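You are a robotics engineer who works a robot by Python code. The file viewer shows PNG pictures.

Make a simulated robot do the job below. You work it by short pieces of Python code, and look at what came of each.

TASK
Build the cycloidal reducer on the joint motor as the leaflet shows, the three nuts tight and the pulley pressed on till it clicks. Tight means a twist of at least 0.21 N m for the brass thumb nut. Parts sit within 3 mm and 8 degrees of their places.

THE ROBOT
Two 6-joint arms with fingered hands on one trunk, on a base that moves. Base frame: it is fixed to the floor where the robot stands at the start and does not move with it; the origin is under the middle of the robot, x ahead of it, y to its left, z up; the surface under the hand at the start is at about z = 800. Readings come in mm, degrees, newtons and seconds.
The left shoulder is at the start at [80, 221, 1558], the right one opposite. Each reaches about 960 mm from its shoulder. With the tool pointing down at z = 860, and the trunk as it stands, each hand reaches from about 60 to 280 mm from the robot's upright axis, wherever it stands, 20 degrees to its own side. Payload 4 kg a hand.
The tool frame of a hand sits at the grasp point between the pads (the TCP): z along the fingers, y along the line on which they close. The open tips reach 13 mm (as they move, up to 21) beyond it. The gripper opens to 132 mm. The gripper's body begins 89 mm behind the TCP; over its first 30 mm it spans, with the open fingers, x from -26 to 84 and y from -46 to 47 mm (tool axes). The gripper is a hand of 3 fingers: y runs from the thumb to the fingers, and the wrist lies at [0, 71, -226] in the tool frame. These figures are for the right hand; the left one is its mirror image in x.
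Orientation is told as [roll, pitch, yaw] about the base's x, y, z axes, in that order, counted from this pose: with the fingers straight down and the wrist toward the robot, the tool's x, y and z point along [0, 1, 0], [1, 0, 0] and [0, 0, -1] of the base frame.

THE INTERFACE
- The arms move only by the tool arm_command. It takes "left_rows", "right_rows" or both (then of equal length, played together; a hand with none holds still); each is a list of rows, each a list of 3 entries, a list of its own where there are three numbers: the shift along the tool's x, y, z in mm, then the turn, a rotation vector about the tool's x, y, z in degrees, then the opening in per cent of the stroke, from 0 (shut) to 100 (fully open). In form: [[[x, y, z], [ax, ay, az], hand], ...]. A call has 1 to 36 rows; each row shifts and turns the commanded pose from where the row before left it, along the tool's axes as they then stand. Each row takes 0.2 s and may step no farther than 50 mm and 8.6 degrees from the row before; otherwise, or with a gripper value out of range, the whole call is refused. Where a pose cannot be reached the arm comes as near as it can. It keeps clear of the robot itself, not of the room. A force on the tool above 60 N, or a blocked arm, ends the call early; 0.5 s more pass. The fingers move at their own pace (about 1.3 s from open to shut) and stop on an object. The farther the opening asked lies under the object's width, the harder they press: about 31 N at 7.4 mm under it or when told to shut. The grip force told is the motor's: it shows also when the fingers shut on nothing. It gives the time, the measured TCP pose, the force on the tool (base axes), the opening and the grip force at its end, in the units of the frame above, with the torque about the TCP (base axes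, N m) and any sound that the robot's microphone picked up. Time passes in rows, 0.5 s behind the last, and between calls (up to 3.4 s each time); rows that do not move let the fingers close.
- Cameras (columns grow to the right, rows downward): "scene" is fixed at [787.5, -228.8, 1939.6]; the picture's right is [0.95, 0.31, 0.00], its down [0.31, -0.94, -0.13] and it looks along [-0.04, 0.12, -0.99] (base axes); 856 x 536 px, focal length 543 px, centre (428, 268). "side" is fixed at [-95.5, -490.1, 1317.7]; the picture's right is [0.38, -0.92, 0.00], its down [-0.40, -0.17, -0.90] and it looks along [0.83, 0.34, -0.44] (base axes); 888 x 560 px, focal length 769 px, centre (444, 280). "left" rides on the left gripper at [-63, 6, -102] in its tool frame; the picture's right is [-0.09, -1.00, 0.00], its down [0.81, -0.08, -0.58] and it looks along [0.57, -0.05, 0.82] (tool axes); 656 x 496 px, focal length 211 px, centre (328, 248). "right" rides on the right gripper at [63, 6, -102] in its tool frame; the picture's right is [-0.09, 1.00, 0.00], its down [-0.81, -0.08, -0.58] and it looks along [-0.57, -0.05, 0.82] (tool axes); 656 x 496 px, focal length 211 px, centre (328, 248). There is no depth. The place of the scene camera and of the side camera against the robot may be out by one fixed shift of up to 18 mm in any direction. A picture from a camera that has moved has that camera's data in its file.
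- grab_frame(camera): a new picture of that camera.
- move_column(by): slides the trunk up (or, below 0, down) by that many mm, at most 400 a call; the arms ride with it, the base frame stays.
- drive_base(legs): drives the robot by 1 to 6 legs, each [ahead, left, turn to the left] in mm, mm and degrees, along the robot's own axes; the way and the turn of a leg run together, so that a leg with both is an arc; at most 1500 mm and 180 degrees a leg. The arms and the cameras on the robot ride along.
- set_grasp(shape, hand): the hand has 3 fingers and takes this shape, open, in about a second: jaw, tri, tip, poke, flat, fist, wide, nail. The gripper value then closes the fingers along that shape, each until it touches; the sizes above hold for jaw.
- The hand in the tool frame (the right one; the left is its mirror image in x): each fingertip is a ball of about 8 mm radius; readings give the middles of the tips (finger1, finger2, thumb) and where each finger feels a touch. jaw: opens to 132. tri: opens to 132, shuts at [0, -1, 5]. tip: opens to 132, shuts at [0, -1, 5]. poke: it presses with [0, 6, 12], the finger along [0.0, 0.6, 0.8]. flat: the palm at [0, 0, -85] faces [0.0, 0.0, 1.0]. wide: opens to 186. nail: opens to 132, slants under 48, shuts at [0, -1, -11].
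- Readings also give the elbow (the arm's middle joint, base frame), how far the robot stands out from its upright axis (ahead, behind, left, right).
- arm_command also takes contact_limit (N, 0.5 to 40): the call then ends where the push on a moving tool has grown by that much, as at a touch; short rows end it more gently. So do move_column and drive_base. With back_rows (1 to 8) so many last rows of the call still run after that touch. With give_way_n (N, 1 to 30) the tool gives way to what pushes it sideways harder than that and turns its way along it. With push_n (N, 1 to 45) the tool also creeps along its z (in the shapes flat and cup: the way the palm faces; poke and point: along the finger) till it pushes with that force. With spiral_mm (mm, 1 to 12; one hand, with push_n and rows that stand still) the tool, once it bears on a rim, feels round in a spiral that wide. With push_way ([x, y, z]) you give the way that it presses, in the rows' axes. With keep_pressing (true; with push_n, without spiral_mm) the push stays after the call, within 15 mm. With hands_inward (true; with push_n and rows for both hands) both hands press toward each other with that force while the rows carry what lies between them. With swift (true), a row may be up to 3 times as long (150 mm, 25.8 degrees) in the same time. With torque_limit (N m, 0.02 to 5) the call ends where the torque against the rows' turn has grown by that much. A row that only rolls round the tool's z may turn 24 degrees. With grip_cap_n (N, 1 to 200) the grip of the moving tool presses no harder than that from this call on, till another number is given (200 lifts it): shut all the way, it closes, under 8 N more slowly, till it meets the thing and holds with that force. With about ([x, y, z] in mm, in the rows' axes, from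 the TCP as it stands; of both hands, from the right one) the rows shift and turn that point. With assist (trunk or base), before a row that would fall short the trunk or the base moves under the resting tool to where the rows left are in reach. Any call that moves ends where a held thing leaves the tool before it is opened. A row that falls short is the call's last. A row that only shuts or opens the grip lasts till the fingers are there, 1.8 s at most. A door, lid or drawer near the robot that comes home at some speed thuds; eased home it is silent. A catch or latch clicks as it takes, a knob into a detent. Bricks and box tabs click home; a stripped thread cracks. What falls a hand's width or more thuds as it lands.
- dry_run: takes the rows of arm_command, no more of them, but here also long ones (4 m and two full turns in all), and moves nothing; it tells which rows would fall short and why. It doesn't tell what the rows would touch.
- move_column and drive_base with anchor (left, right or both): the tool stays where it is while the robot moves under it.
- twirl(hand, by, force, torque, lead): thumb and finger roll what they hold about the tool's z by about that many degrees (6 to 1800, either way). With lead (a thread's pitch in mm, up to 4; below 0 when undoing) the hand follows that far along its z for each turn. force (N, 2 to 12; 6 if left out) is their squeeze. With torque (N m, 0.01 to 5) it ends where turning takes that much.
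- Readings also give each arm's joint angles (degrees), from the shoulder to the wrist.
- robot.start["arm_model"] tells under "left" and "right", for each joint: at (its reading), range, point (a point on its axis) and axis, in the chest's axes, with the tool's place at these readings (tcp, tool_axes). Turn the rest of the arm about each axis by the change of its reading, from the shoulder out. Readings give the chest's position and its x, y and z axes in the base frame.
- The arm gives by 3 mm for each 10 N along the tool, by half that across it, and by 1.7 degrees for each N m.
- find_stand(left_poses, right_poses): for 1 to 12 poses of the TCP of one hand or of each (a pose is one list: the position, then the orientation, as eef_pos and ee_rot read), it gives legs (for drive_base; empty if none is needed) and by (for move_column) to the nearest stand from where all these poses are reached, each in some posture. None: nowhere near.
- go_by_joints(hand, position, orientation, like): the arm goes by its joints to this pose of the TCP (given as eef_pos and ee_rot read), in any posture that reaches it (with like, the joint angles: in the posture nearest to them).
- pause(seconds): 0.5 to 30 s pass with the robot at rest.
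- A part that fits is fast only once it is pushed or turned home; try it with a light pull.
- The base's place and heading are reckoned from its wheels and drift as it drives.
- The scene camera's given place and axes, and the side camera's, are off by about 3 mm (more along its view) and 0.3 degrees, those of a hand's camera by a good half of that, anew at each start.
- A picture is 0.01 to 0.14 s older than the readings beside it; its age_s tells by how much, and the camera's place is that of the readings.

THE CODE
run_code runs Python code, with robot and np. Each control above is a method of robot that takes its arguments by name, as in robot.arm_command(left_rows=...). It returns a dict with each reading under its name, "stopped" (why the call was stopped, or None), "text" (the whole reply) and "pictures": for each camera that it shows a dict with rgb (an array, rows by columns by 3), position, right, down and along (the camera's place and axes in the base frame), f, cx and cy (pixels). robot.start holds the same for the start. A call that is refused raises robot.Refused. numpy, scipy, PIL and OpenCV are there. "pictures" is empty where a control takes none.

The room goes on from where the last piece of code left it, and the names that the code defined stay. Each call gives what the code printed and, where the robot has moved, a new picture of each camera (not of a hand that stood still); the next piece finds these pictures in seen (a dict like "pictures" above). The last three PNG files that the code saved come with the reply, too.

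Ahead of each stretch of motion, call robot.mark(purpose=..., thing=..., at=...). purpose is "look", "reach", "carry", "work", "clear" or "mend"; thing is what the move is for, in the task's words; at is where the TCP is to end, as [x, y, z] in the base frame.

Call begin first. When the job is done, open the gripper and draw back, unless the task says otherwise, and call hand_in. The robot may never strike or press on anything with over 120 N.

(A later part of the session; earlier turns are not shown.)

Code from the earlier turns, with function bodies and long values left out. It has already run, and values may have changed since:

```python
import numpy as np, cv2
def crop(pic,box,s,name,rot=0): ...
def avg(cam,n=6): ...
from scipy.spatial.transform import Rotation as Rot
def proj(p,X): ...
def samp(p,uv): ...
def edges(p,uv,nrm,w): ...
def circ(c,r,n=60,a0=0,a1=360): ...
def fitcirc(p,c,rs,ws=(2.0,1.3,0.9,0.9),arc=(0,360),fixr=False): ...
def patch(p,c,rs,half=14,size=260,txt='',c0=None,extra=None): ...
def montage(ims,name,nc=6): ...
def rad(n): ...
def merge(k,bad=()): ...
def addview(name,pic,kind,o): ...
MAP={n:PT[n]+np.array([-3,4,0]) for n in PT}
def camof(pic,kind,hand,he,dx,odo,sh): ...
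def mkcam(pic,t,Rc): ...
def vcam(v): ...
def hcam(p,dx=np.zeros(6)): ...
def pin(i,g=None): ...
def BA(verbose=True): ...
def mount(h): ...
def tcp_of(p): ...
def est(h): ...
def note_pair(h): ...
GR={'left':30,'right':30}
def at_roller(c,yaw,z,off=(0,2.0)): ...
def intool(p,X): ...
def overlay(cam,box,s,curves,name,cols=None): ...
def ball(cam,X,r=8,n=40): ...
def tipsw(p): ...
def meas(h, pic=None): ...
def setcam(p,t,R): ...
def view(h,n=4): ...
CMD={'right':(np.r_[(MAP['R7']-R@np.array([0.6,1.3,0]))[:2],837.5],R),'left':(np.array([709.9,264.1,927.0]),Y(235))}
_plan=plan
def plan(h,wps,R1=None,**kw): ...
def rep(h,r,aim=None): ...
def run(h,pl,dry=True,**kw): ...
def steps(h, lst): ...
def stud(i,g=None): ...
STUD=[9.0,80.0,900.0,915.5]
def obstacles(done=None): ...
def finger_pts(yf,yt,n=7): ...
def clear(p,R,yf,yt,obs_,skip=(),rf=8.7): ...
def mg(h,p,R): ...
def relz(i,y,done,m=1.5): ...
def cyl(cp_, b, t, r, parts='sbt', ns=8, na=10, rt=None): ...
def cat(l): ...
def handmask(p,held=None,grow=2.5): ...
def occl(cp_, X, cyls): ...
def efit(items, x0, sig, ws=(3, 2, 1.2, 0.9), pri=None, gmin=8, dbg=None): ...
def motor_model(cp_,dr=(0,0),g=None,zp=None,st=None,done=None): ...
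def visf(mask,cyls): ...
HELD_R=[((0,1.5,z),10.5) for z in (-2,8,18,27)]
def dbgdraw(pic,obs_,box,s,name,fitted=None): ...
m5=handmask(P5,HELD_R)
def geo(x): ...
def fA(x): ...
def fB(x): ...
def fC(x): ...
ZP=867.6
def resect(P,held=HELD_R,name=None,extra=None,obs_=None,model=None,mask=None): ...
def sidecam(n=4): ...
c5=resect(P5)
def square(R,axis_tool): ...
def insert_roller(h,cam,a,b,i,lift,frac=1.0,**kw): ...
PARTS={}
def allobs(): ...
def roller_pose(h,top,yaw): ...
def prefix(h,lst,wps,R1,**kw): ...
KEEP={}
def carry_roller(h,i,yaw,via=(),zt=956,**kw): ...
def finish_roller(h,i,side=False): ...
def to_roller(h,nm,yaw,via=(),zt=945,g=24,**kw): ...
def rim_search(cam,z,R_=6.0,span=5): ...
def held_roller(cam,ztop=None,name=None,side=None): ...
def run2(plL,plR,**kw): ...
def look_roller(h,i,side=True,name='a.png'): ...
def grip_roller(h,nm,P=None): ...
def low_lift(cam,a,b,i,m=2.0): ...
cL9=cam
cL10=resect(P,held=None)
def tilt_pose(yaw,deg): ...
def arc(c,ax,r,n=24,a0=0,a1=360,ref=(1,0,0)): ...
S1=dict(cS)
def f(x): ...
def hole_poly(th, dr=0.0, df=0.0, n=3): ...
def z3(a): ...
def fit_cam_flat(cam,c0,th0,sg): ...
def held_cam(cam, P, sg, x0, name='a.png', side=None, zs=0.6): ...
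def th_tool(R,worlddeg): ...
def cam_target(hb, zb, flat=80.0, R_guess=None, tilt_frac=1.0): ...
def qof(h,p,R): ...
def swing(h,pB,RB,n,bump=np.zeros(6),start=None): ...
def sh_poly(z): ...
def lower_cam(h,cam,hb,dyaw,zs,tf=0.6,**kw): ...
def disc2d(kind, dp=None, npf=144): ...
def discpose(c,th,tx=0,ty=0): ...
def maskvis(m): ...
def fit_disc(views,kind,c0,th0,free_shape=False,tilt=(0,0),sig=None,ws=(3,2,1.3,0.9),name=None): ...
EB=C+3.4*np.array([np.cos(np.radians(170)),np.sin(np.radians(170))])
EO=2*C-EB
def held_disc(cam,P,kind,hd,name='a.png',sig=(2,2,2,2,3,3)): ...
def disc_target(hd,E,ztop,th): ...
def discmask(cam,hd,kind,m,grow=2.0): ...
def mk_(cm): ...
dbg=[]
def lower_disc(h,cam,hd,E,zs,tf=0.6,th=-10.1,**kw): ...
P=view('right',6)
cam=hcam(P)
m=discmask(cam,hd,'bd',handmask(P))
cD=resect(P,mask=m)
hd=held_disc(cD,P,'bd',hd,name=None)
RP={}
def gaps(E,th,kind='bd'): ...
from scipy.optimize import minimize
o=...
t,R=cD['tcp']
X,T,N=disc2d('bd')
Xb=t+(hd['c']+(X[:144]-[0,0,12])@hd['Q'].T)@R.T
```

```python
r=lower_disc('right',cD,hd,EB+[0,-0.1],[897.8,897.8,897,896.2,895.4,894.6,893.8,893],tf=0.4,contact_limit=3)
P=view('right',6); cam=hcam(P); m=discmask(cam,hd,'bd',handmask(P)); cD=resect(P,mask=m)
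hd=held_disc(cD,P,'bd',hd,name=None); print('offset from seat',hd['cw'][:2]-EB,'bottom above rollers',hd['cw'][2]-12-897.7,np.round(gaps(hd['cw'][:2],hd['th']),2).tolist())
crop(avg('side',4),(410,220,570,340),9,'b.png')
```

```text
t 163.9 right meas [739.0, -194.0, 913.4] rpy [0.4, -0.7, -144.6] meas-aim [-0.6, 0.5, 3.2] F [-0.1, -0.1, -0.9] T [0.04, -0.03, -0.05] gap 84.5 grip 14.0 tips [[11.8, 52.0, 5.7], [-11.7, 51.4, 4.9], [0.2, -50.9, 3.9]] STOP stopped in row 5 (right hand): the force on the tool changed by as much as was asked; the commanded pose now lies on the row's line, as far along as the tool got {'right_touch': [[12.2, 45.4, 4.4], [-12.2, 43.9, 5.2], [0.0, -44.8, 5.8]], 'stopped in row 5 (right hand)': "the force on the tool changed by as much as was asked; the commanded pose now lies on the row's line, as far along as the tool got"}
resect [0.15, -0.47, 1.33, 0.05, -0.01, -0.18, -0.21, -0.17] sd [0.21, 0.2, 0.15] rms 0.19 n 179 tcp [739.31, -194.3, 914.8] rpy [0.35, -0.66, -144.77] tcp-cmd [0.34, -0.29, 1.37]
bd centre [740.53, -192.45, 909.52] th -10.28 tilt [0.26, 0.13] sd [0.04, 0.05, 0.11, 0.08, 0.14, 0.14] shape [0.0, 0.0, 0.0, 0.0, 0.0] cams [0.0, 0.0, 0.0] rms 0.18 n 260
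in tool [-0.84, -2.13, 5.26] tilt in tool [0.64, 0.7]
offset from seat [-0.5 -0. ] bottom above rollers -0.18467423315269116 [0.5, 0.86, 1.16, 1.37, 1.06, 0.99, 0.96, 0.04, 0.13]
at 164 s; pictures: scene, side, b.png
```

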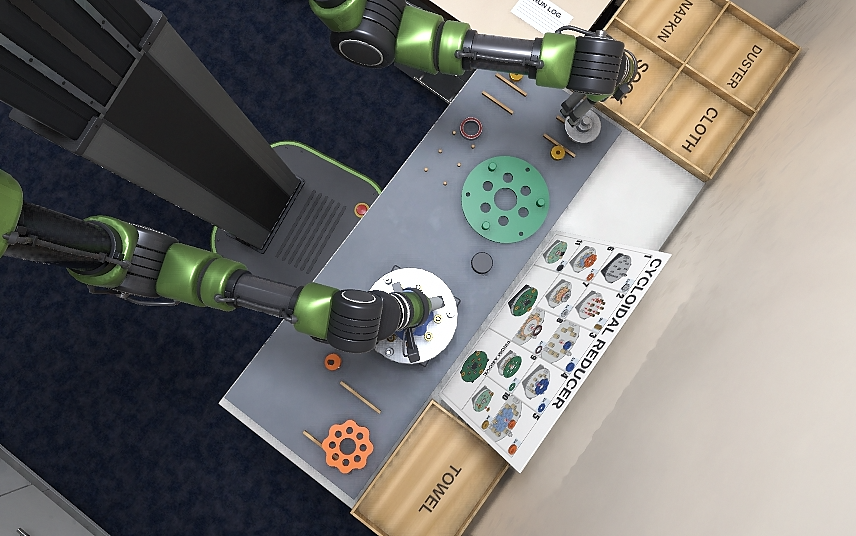

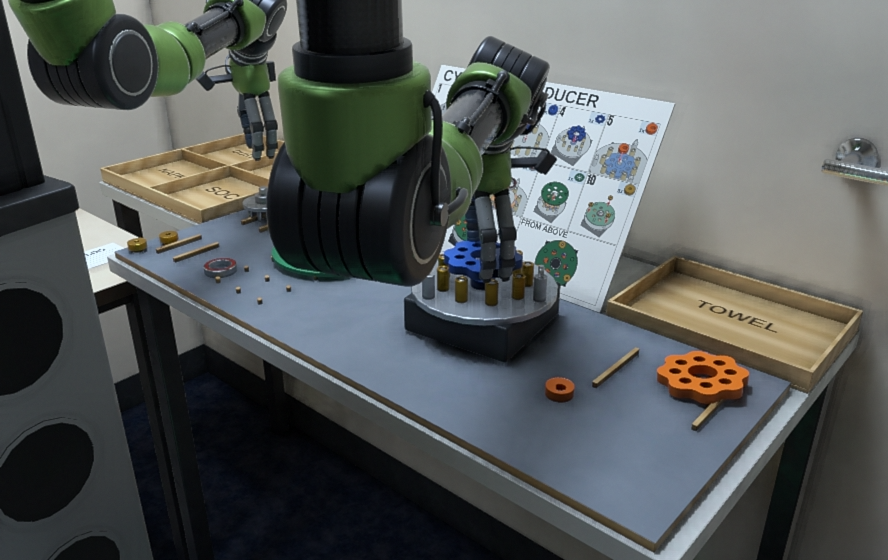

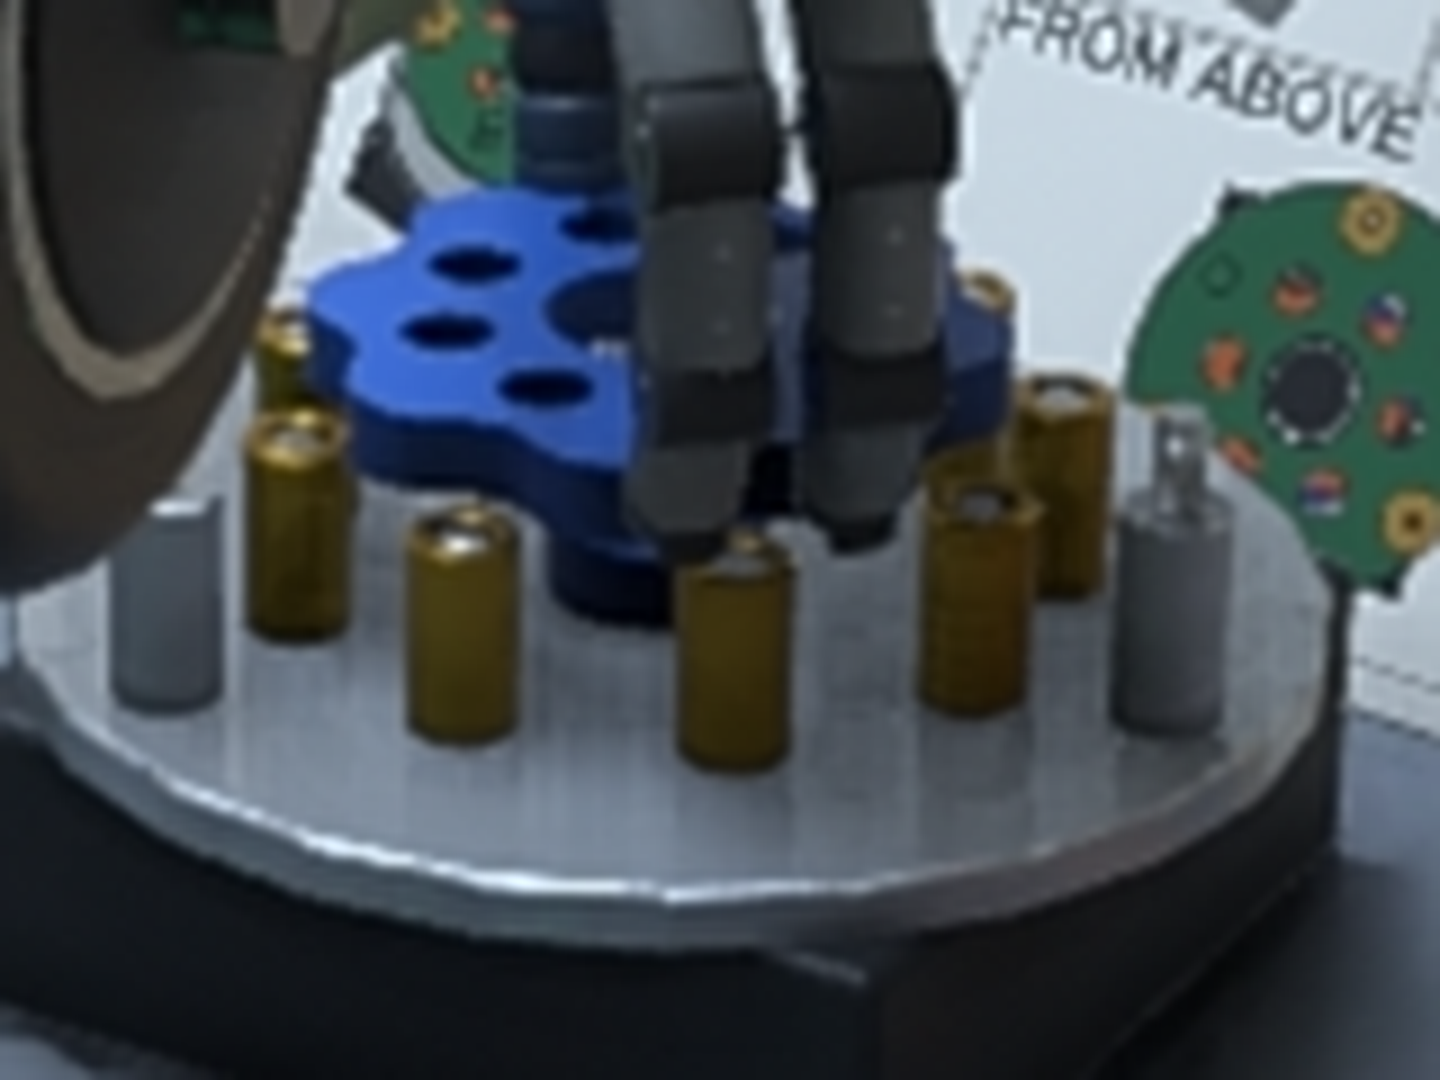

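```python
t,R=cD['tcp']; CMD['right']=(t,R); p=t+[0.5,0.1,0]
r=run('right',steps('right',[(p,None,50),(p-[0,0,0.8],None,50),(p-[0,0,1.6],None,50),(None,None,50),(None,None,50),(None,None,50)]))
P=view('right',6); cam=hcam(P); m=discmask(cam,hd,'bd',handmask(P)); cD=resect(P,mask=m)
hd=held_disc(cD,P,'bd',hd,name=None); print('offset from seat',hd['cw'][:2]-EB,'bottom above rollers',hd['cw'][2]-12-897.7,np.round(gaps(hd['cw'][:2],hd['th']),2).tolist())
crop(avg('side',4),(410,220,570,340),9,'b.png')
```

```text
t 165.2 right meas [739.1, -194.2, 913.8] rpy [0.4, -0.5, -144.6] meas-aim [-0.7, -0.0, 0.6] F [-0.9, -0.3, 3.5] T [0.12, -0.13, 0.03] gap 84.5 grip 13.9 tips [[11.8, 52.0, 5.7], [-11.7, 51.4, 4.9], [0.2, -50.9, 3.9]] {'left_mean force': [-0.18, -0.19, 0.05], 'right_mean force': [-0.99, -0.41, 2.47], 'right_touch': [[11.8, 46.0, 4.2], [-11.5, 44.7, 4.7], [-1.0, -47.3, 6.1]]}
resect [0.28, -0.14, 0.62, 0.03, -0.01, -0.18, -0.22, -0.16] sd [0.21, 0.2, 0.15] rms 0.19 n 181 tcp [739.53, -194.2, 914.48] rpy [0.42, -0.46, -144.76] tcp-cmd [-0.28, 0.01, 1.28]
bd centre [740.79, -192.33, 909.24] th -10.28 tilt [0.33, -0.02] sd [0.04, 0.05, 0.11, 0.08, 0.14, 0.14] shape [0.0, 0.0, 0.0, 0.0, 0.0] cams [-0.0, -0.0, -0.0] rms 0.19 n 263
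in tool [-0.83, -2.14, 5.21] tilt in tool [0.67, 0.67]
offset from seat [-0.3  0.1] bottom above rollers -0.4581540579922603 [0.42, 0.62, 0.87, 1.11, 0.87, 0.91, 1.02, 0.27, 0.35]
at 165 s; pictures: scene, side, b.png
```

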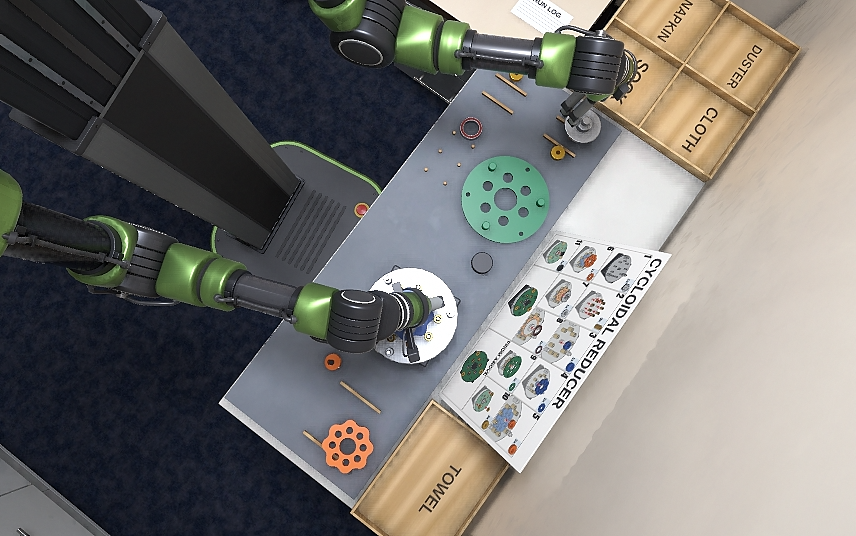

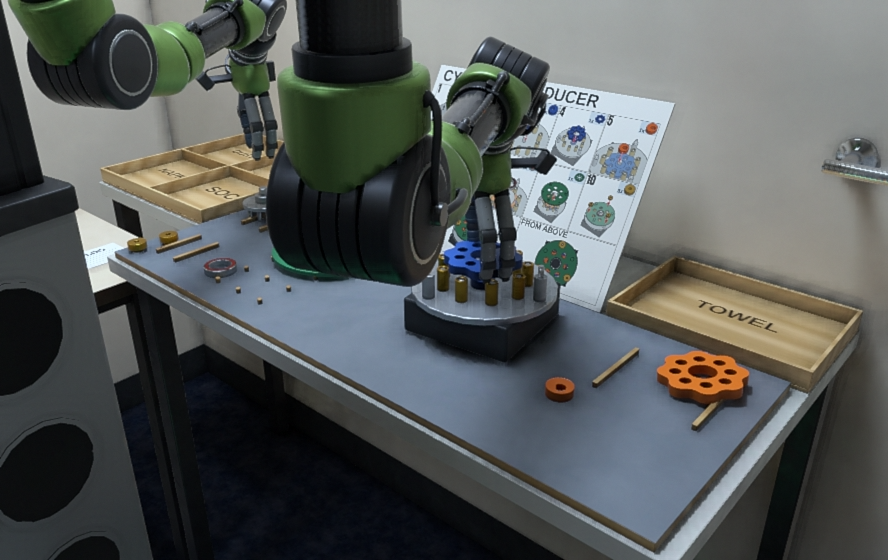

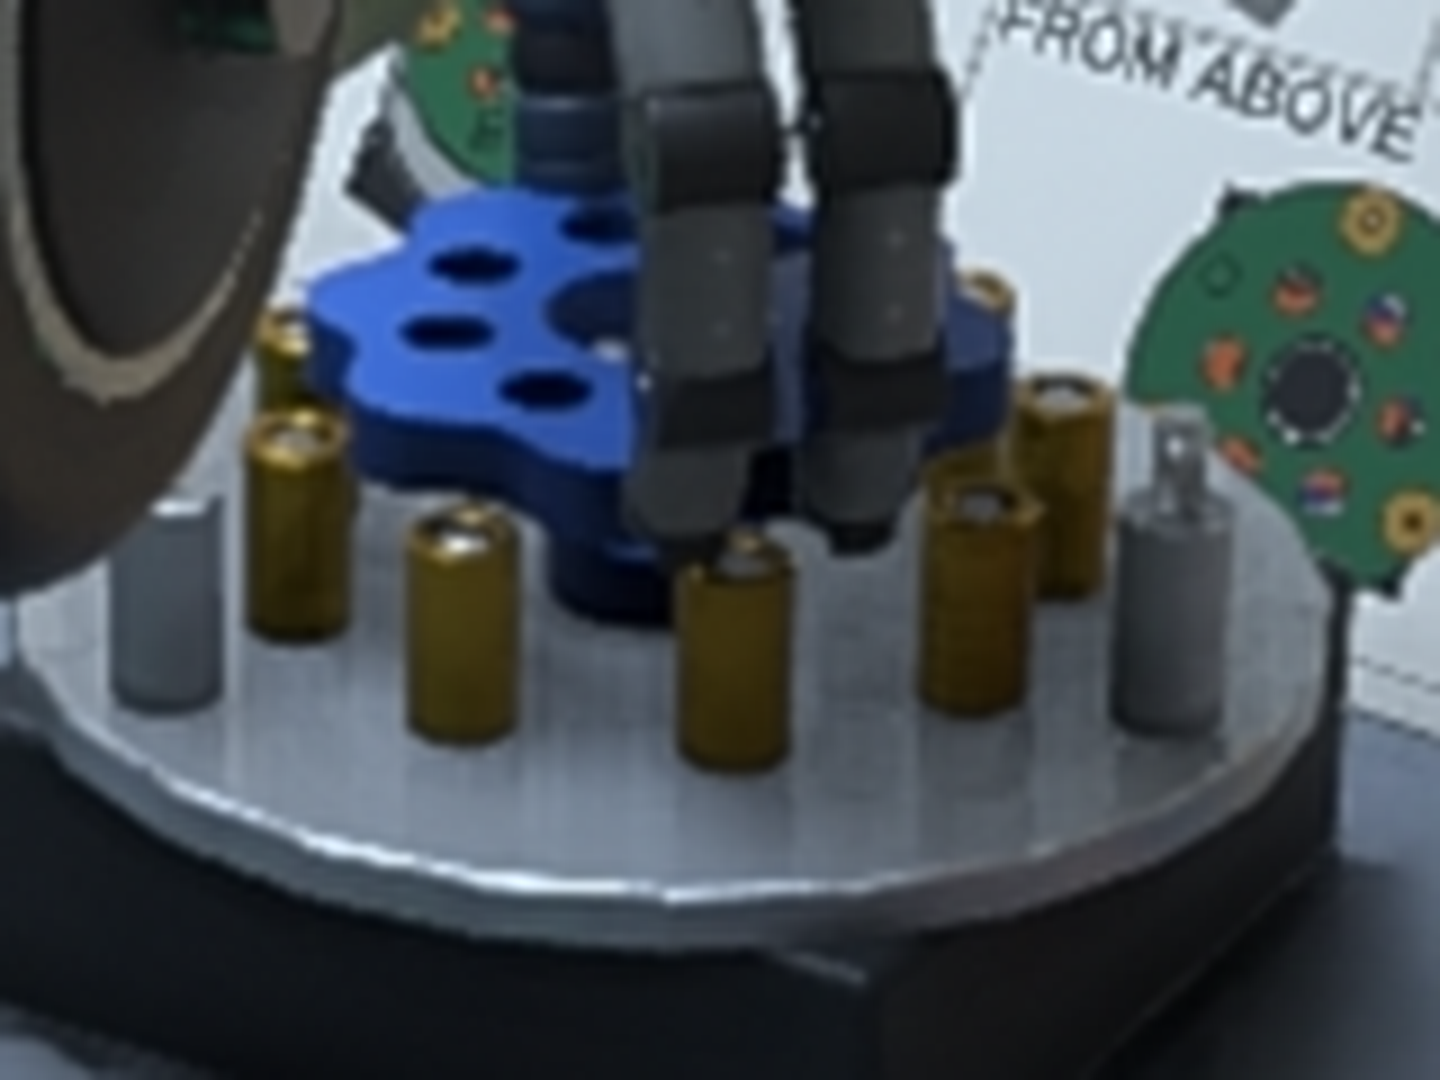

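```python
p=CMD['right'][0]
robot.mark(purpose='clear',thing='blue disc',at=(p+[0,0,30]).tolist())
r=run('right',steps('right',[(p+[0.1,0,0.6],None,73),(None,None,73)])); PARTS.pop('bd')
P=view('right',6); cD=resect(P,held=None)
crop(P,(190,80,450,320),5,'a.png'); crop(avg('side',4),(410,220,570,340),9,'b.png')
```

```text
t 166.5 right meas [739.8, -193.9, 913.5] rpy [0.5, -0.6, -144.6] meas-aim [-0.1, 0.3, -0.3] F [-0.3, 0.2, -0.3] T [-0.02, 0.03, 0.03] gap 95.3 grip 0.0 tips [[11.8, 56.3, 4.2], [-12.3, 56.0, 4.7], [0.6, -56.8, 4.2]] 
resect [-0.43, -0.16, -0.04, -0.01, 0.02, -0.22, -0.22, -0.28] sd [0.18, 0.18, 0.13] rms 0.20 n 328 tcp [739.6, -193.97, 913.42] rpy [0.46, -0.62, -144.8] tcp-cmd [-0.3, 0.23, -0.38]
at 167 s; pictures: scene, right, side, a.png, b.png
```

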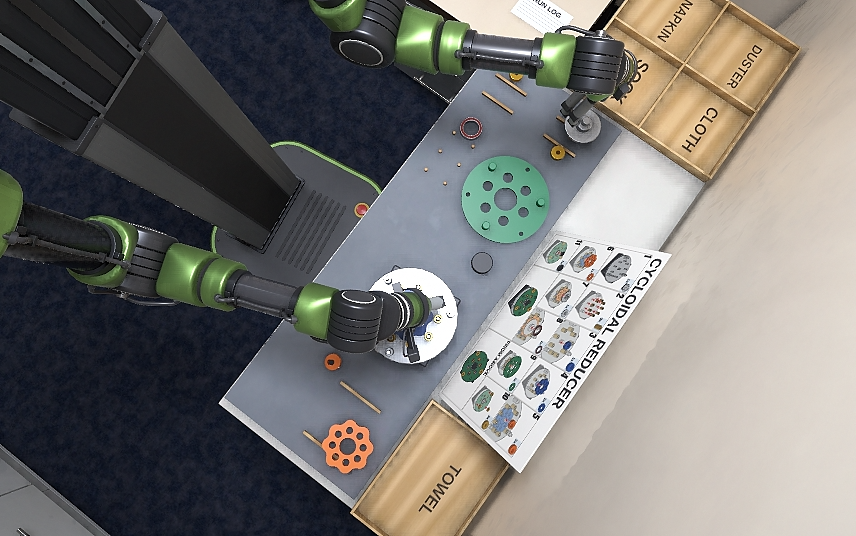

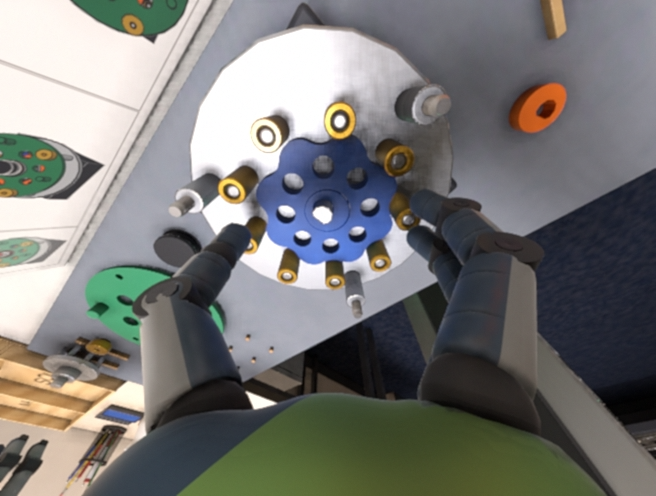

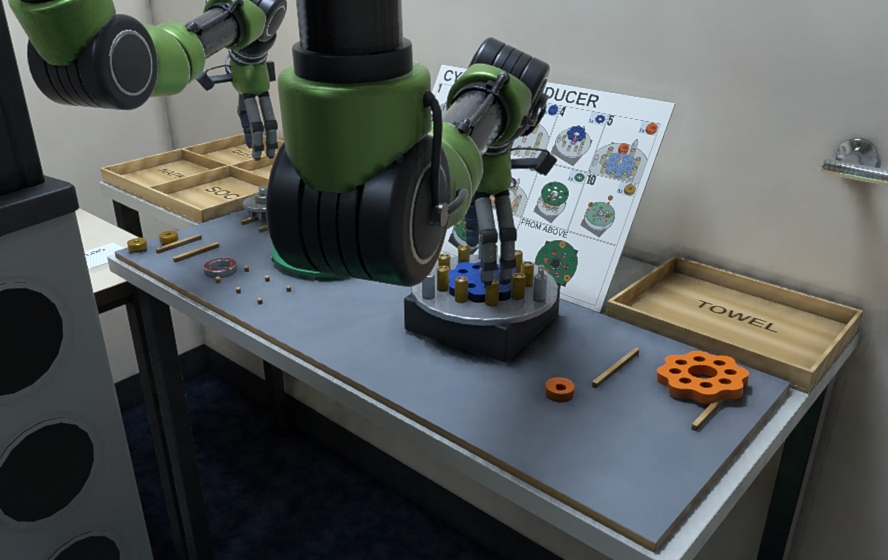

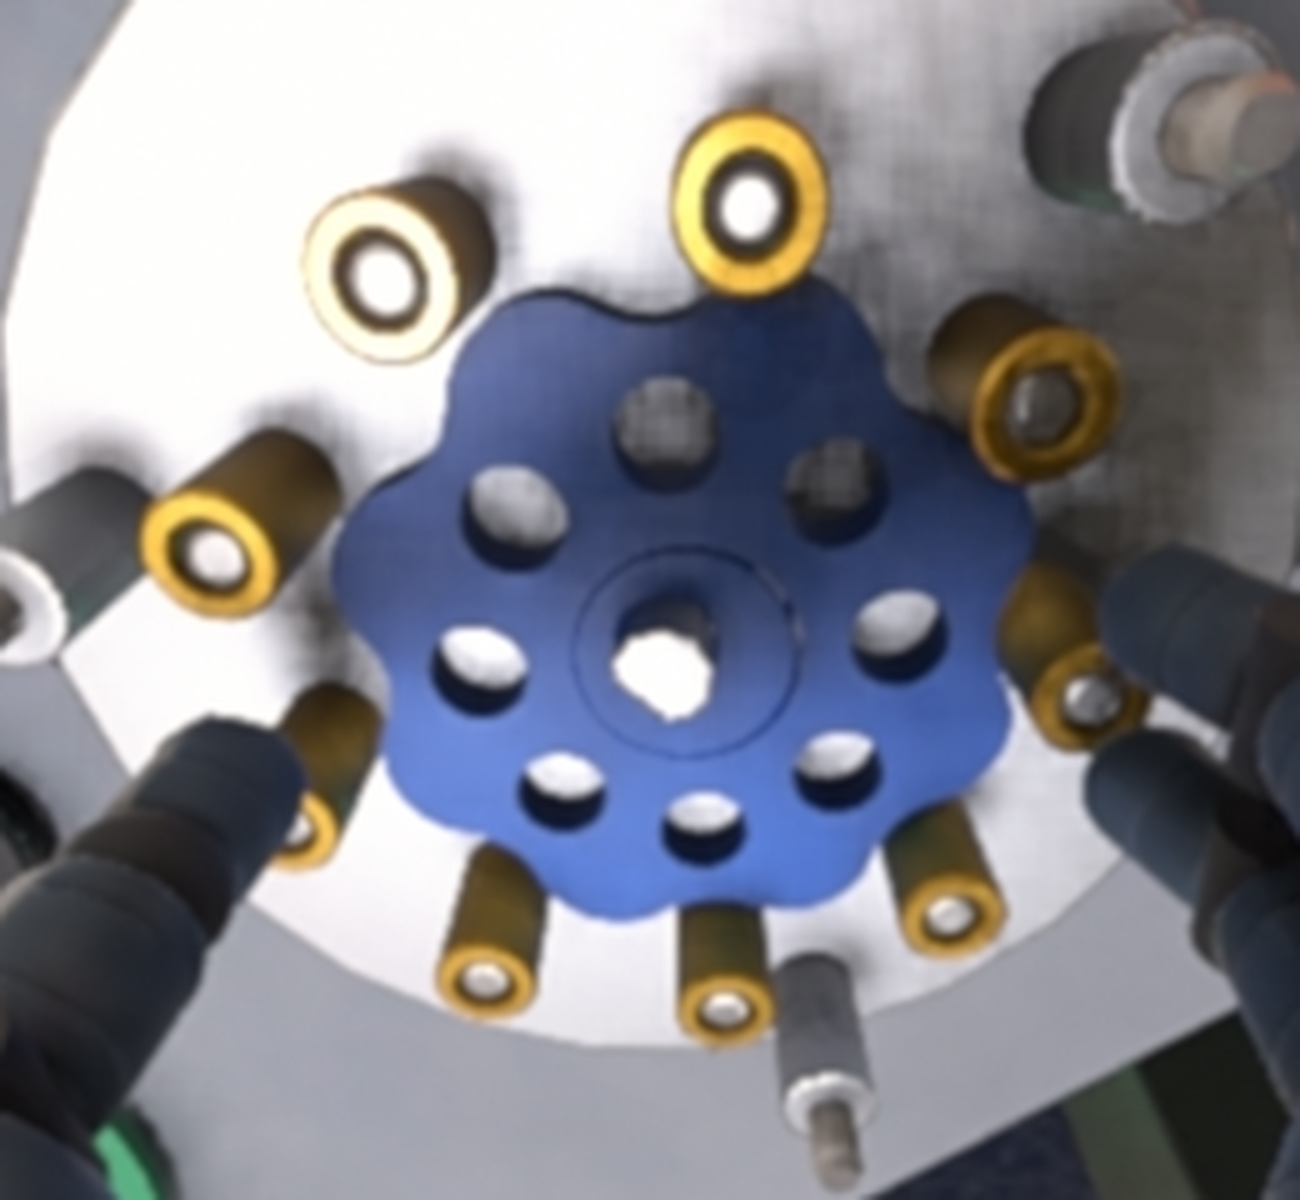

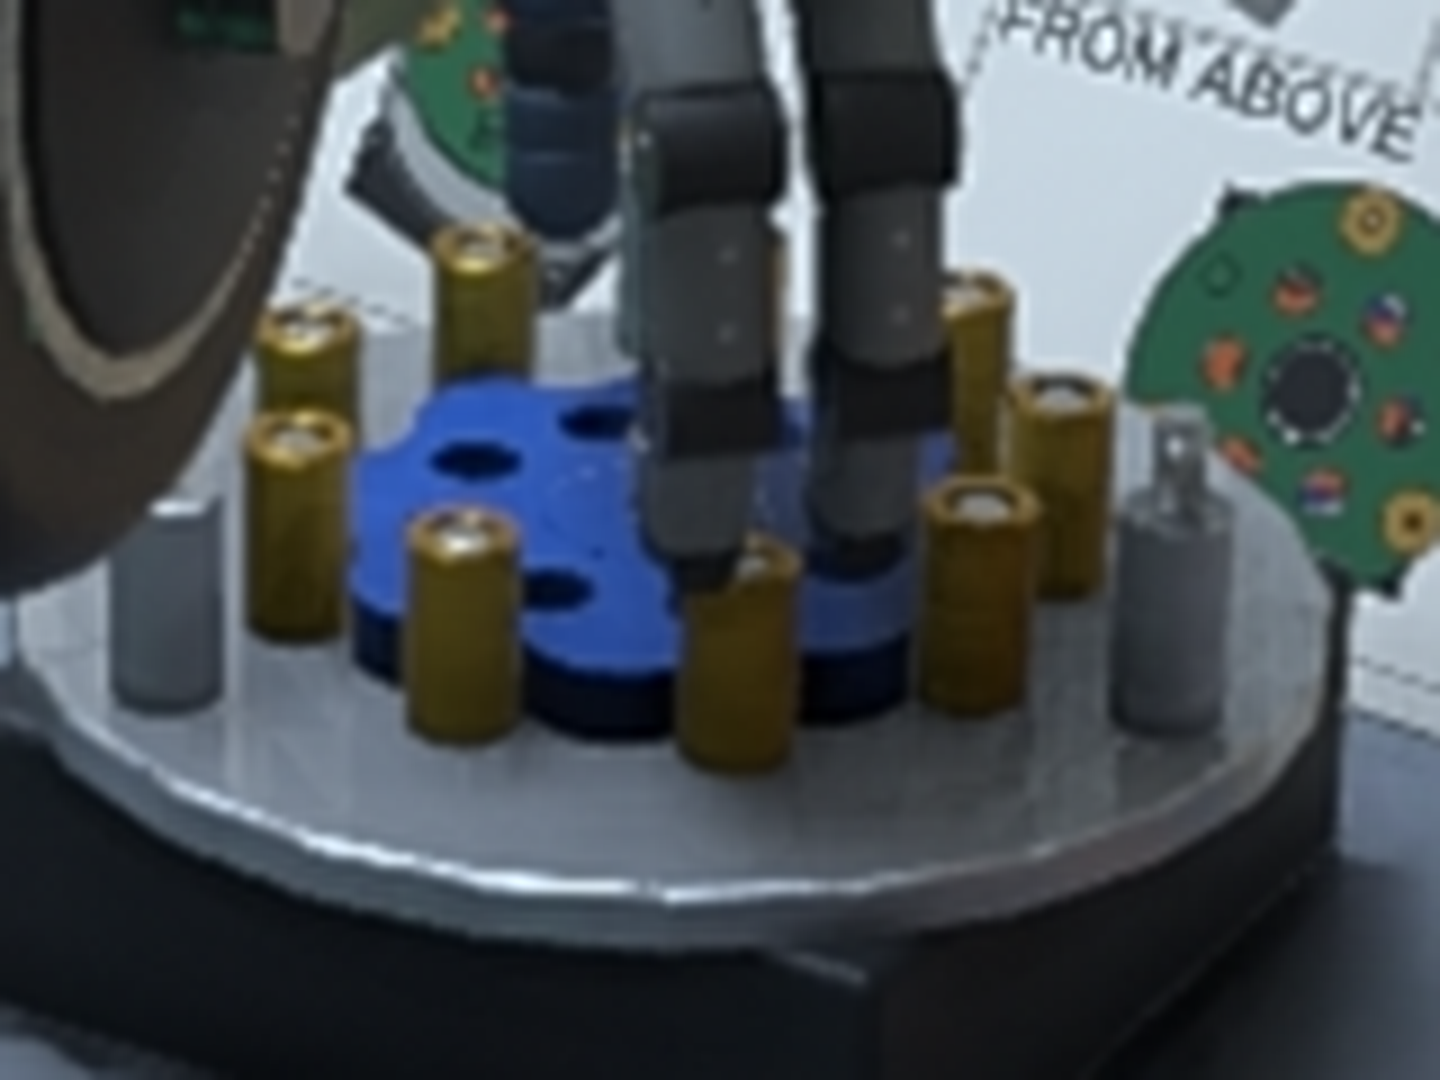

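```python
mm=handmask(P)
for i in range(9):
    cv2.fillConvexPoly(mm,cv2.convexHull(proj(cD,np.vstack([circ(np.r_[pin(i)[:2],z],9.5,16) for z in (880,898)])).astype(np.int32)),1)
BDs=fit_disc([(cD,mm,0.01)],'bd',np.r_[EB,879.6],-10.1,sig=[2,2,2,2,1,1])
for y in range(205,260,5):
    R=tilt_pose(y,1.8); p=np.r_[EO,900.5]; print(y,[round(v,1) if not isinstance(v,str) else v for v in clear(p,R,26.5,-27,obstacles(),['shaft'])],round(mg('right',p+[0,0,40],R)),end=' | ')
    R=tilt_pose(y+25,1.8); p=np.array([624.9,-329.6,826.8]); print(round(clear(p,R,32,-33,allobs(),['oc'])[0]),round(mg('right',p+[0,0,110],R)))
```

```text
bd centre [740.26, -193.49, 879.23] th -10.73 tilt [0.51, -0.28] sd [0.06, 0.08, 0.16, 0.1, 0.2, 0.22] shape [0.0, 0.0, 0.0, 0.0, 0.0] cams [0.0, 0.0, 0.0] rms 0.21 n 239
205 [np.float64(3.2), 'q7'] 14 | 11 23
210 [np.float64(3.4), 'q7'] 19 | 12 20
215 [np.float64(1.6), 'q7'] 25 | 13 17
220 [np.float64(0.7), 'q7'] 31 | 15 14
225 [np.float64(0.0), 'q6'] 36 | 18 11
230 [np.float64(-0.4), 'q6'] 38 | 21 8
235 [np.float64(-0.0), 'q6'] 35 | 25 5
240 [np.float64(0.9), 'q6'] 32 | 29 2
245 [np.float64(2.7), 'q6'] 29 | 34 -1
250 [np.float64(1.8), 'q6'] 26 | 39 -4
255 [np.float64(0.4), 'q6'] 24 | 45 -7
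at 167 s; pictures: none, as the robot has not moved
```

```python
names=['Y','tilt_pose','square','plan','steps','run','run2','swing','mg','clear','obstacles','allobs','meas','upd','rep','show','view','hcam','sidecam','avg']
names=['_plan','to_rows','finger_pts','crop','ortho','save','overlay','circ','arc','cyl','cat','proj','onz','tri','intool','fitcirc','efit','dbgdraw']
names=['handmask','maskvis','resect','held_cam','th_tool','cam_target','lower_cam','fit_disc','discpose','held_disc','disc_target','discmask','lower_disc','gaps']
import inspect
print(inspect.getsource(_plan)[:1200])
sc=avg('scene',4); sd=avg('side',4)
crop(sc,(150,0,650,500),2,'a.png'); crop(sd,(200,100,700,450),2.2,'b.png')
Pn=view('right'); crop(Pn,(0,0,656,496),1.6,'c.png')
print(MAP)
```

```text
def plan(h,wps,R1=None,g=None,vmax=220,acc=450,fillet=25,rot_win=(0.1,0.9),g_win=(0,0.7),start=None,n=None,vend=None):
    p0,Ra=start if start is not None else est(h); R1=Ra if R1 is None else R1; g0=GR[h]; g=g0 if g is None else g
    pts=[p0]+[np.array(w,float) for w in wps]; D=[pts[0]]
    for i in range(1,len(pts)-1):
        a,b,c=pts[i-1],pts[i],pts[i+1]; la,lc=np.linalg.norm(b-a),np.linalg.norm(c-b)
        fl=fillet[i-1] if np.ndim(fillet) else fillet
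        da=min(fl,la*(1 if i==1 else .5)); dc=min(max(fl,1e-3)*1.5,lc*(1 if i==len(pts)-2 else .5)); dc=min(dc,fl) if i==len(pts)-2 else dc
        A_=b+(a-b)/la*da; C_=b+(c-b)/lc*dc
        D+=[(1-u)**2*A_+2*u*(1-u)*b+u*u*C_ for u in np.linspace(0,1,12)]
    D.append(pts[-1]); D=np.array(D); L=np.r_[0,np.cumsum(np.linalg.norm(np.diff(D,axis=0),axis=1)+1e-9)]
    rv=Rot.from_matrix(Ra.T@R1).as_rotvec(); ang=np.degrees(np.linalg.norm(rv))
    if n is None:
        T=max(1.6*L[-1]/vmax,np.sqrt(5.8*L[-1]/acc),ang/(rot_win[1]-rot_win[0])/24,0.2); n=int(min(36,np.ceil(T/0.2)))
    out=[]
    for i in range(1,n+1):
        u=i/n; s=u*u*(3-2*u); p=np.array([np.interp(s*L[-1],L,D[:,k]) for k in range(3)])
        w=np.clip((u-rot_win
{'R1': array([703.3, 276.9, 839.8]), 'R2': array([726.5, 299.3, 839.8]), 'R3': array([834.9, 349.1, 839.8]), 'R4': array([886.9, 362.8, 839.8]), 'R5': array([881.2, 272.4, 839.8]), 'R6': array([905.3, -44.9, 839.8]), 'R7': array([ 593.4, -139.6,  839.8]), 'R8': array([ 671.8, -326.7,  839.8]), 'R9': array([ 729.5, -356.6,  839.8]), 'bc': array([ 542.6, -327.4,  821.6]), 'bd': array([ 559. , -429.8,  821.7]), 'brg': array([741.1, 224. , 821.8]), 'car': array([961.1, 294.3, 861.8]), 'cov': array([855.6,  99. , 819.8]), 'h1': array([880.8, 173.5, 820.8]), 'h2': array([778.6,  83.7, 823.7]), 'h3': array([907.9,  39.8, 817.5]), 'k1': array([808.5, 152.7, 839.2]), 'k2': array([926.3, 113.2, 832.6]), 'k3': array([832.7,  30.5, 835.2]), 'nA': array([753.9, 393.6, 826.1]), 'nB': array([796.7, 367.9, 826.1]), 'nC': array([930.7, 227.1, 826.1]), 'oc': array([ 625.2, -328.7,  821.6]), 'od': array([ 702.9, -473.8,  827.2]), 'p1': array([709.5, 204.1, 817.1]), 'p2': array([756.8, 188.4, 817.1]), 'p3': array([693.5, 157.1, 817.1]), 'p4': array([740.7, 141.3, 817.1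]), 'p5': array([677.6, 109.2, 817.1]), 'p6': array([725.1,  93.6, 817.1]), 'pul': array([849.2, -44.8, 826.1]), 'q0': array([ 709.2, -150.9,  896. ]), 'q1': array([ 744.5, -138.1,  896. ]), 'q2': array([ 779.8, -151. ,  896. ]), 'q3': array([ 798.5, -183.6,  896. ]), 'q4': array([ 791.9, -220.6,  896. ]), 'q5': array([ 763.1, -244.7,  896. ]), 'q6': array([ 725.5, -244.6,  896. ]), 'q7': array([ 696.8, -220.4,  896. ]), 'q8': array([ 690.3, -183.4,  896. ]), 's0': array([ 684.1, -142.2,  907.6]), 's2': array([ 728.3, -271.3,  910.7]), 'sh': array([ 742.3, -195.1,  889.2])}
at 167 s; pictures: a.png, b.png, c.png
```

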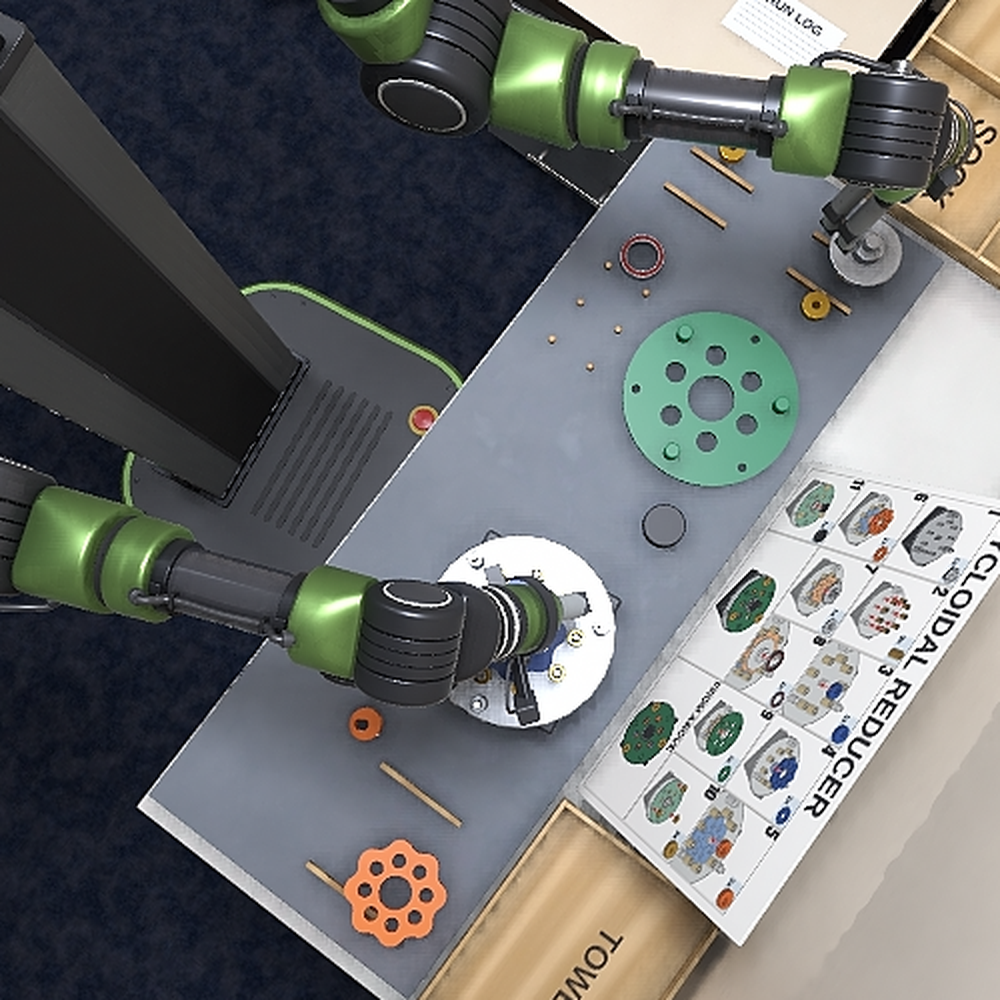

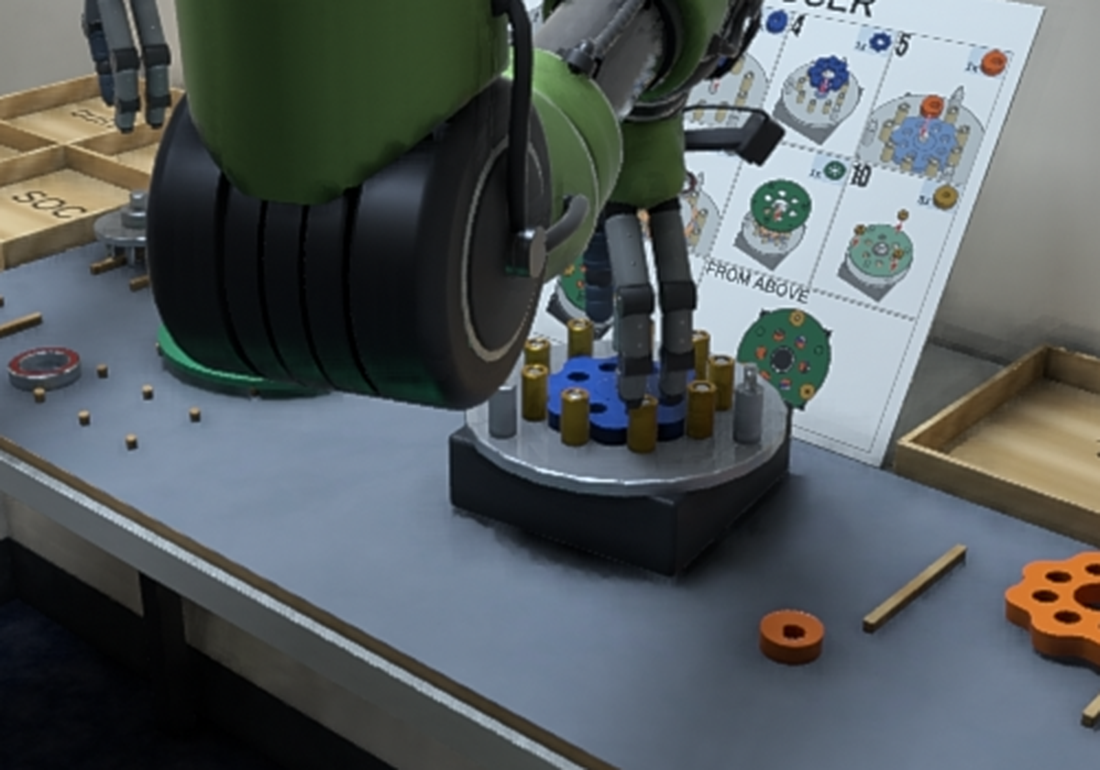

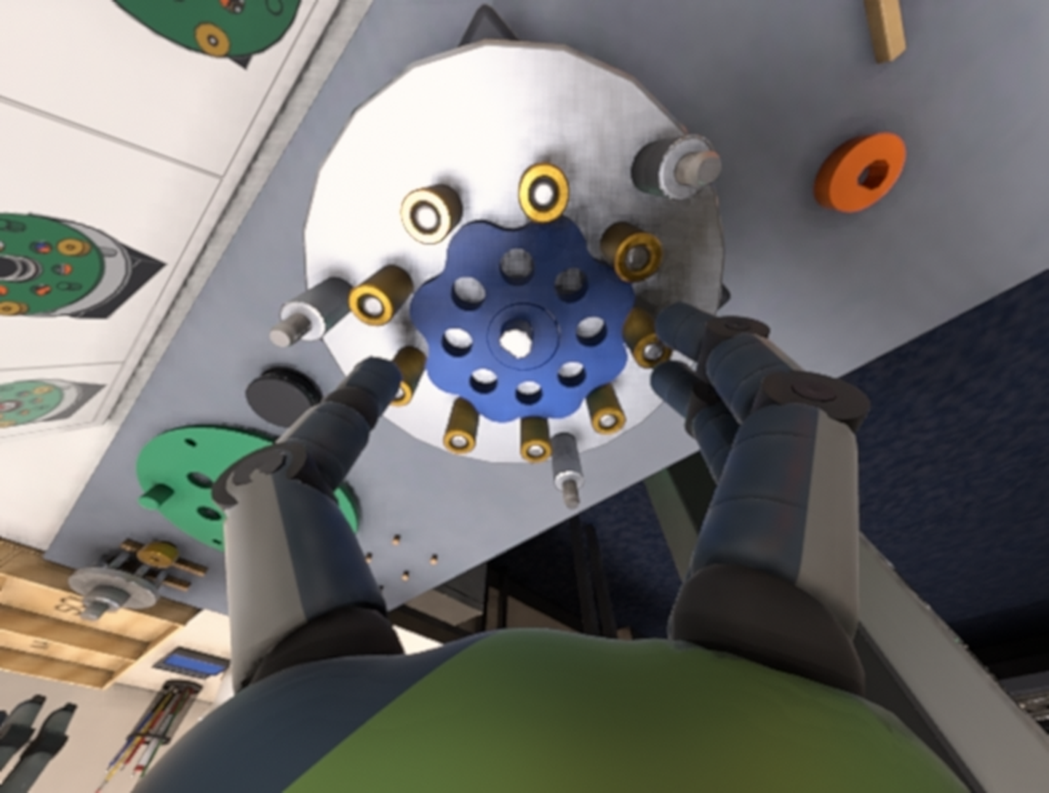

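```python
h='right'
oc=np.array([624.9,-329.6,821.7]); Rg=tilt_pose(234,1.8)
pg=np.r_[oc[:2],826.8]; pg[:2]-=(Rg@np.array([0,1.1,5.]))[:2]
ph=pg+[0,0,26]
pl=plan(h,[CMD[h][0]+[0,0,36],np.r_[ph[:2]+[12,14],945],ph],Rg,g=36,g_win=(0.15,0.75),fillet=[14,45],rot_win=(0.15,0.85))
for p,R,g in pl[0]:
    y=8+66*g/100
    print(np.round(p,1),round(g),'mg %.1f'%mg(h,p,R),clear(p,R,y,-y-1,allobs()))
```

```text
[ 739.9 -194.2  921.3] 73 mg 27.2 (np.float64(10.038097917141659), 'q7')
[ 739.1 -195.1  941.6] 70 mg 26.9 (np.float64(30.179291044723552), 'q7')
[ 721.4 -216.   948.9] 64 mg 32.2 (np.float64(41.775301263421966), 'q7')
[ 697.7 -243.9  947.8] 58 mg 32.8 (np.float64(42.58023759053036), 'q6')
[ 672.  -274.2  946.6] 51 mg 30.7 (np.float64(36.60970212067275), 't2')
[ 647.2 -303.4  938.3] 45 mg 28.3 (np.float64(48.66416664590045), 't2')
[ 633.4 -319.6  909.6] 39 mg 27.9 (np.float64(44.11308971835841), 'motor')
[ 629.2 -324.4  880.2] 36 mg 29.5 (np.float64(34.756567287536384), 'motor')
[ 626.6 -327.5  860.2] 36 mg 31.1 (np.float64(25.936695156655656), 'motor')
[ 625.6 -328.6  852.8] 36 mg 31.9 (np.float64(22.401691558178502), 'oc')
at 167 s; pictures: none, as the robot has not moved
```

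```python
robot.mark(purpose='reach',thing='orange cam',at=[float(x) for x in pg])
r=run(h,pl)
P=view(h); KEEP['oc0']=P; cam=hcam(P)
m=handmask(P,None,0.3)
t,R=P['tcp']; cam['tcp']=(t,R)
hb=held_cam(cam,P,-1,np.r_[intool(P,oc),th_tool(R,105)],name='a.png',side=sidecam(),zs=0.3)
print('world top',t+R@hb['c'])
crop(P,(0,0,656,496),1.6,'b.png')
```

```text
t 169.1 right meas [625.9, -328.7, 851.3] rpy [-0.1, -1.7, -126.0] meas-aim [0.2, -0.1, -1.5] F [0.8, -0.8, -0.5] T [-0.03, 0.02, -0.02] gap 47.7 grip 0.0 tips [[12.1, 30.8, 4.7], [-11.8, 30.7, 5.2], [0.0, -33.1, 3.9]] 
cam top [-1.0, 0.03, 29.45] tilt in tool [1.9, -0.6] sd [0.07, 0.05, 0.11, 0.55, 0.51, 1.41] rms 0.09 n 160 flat world 106.9 up world [0.5, -0.6] hole bottom [621.04, -329.7, 809.86]
world top [ 624.5 -328.8  821.8]
at 169 s; pictures: scene, right, side, a.png, b.png
```

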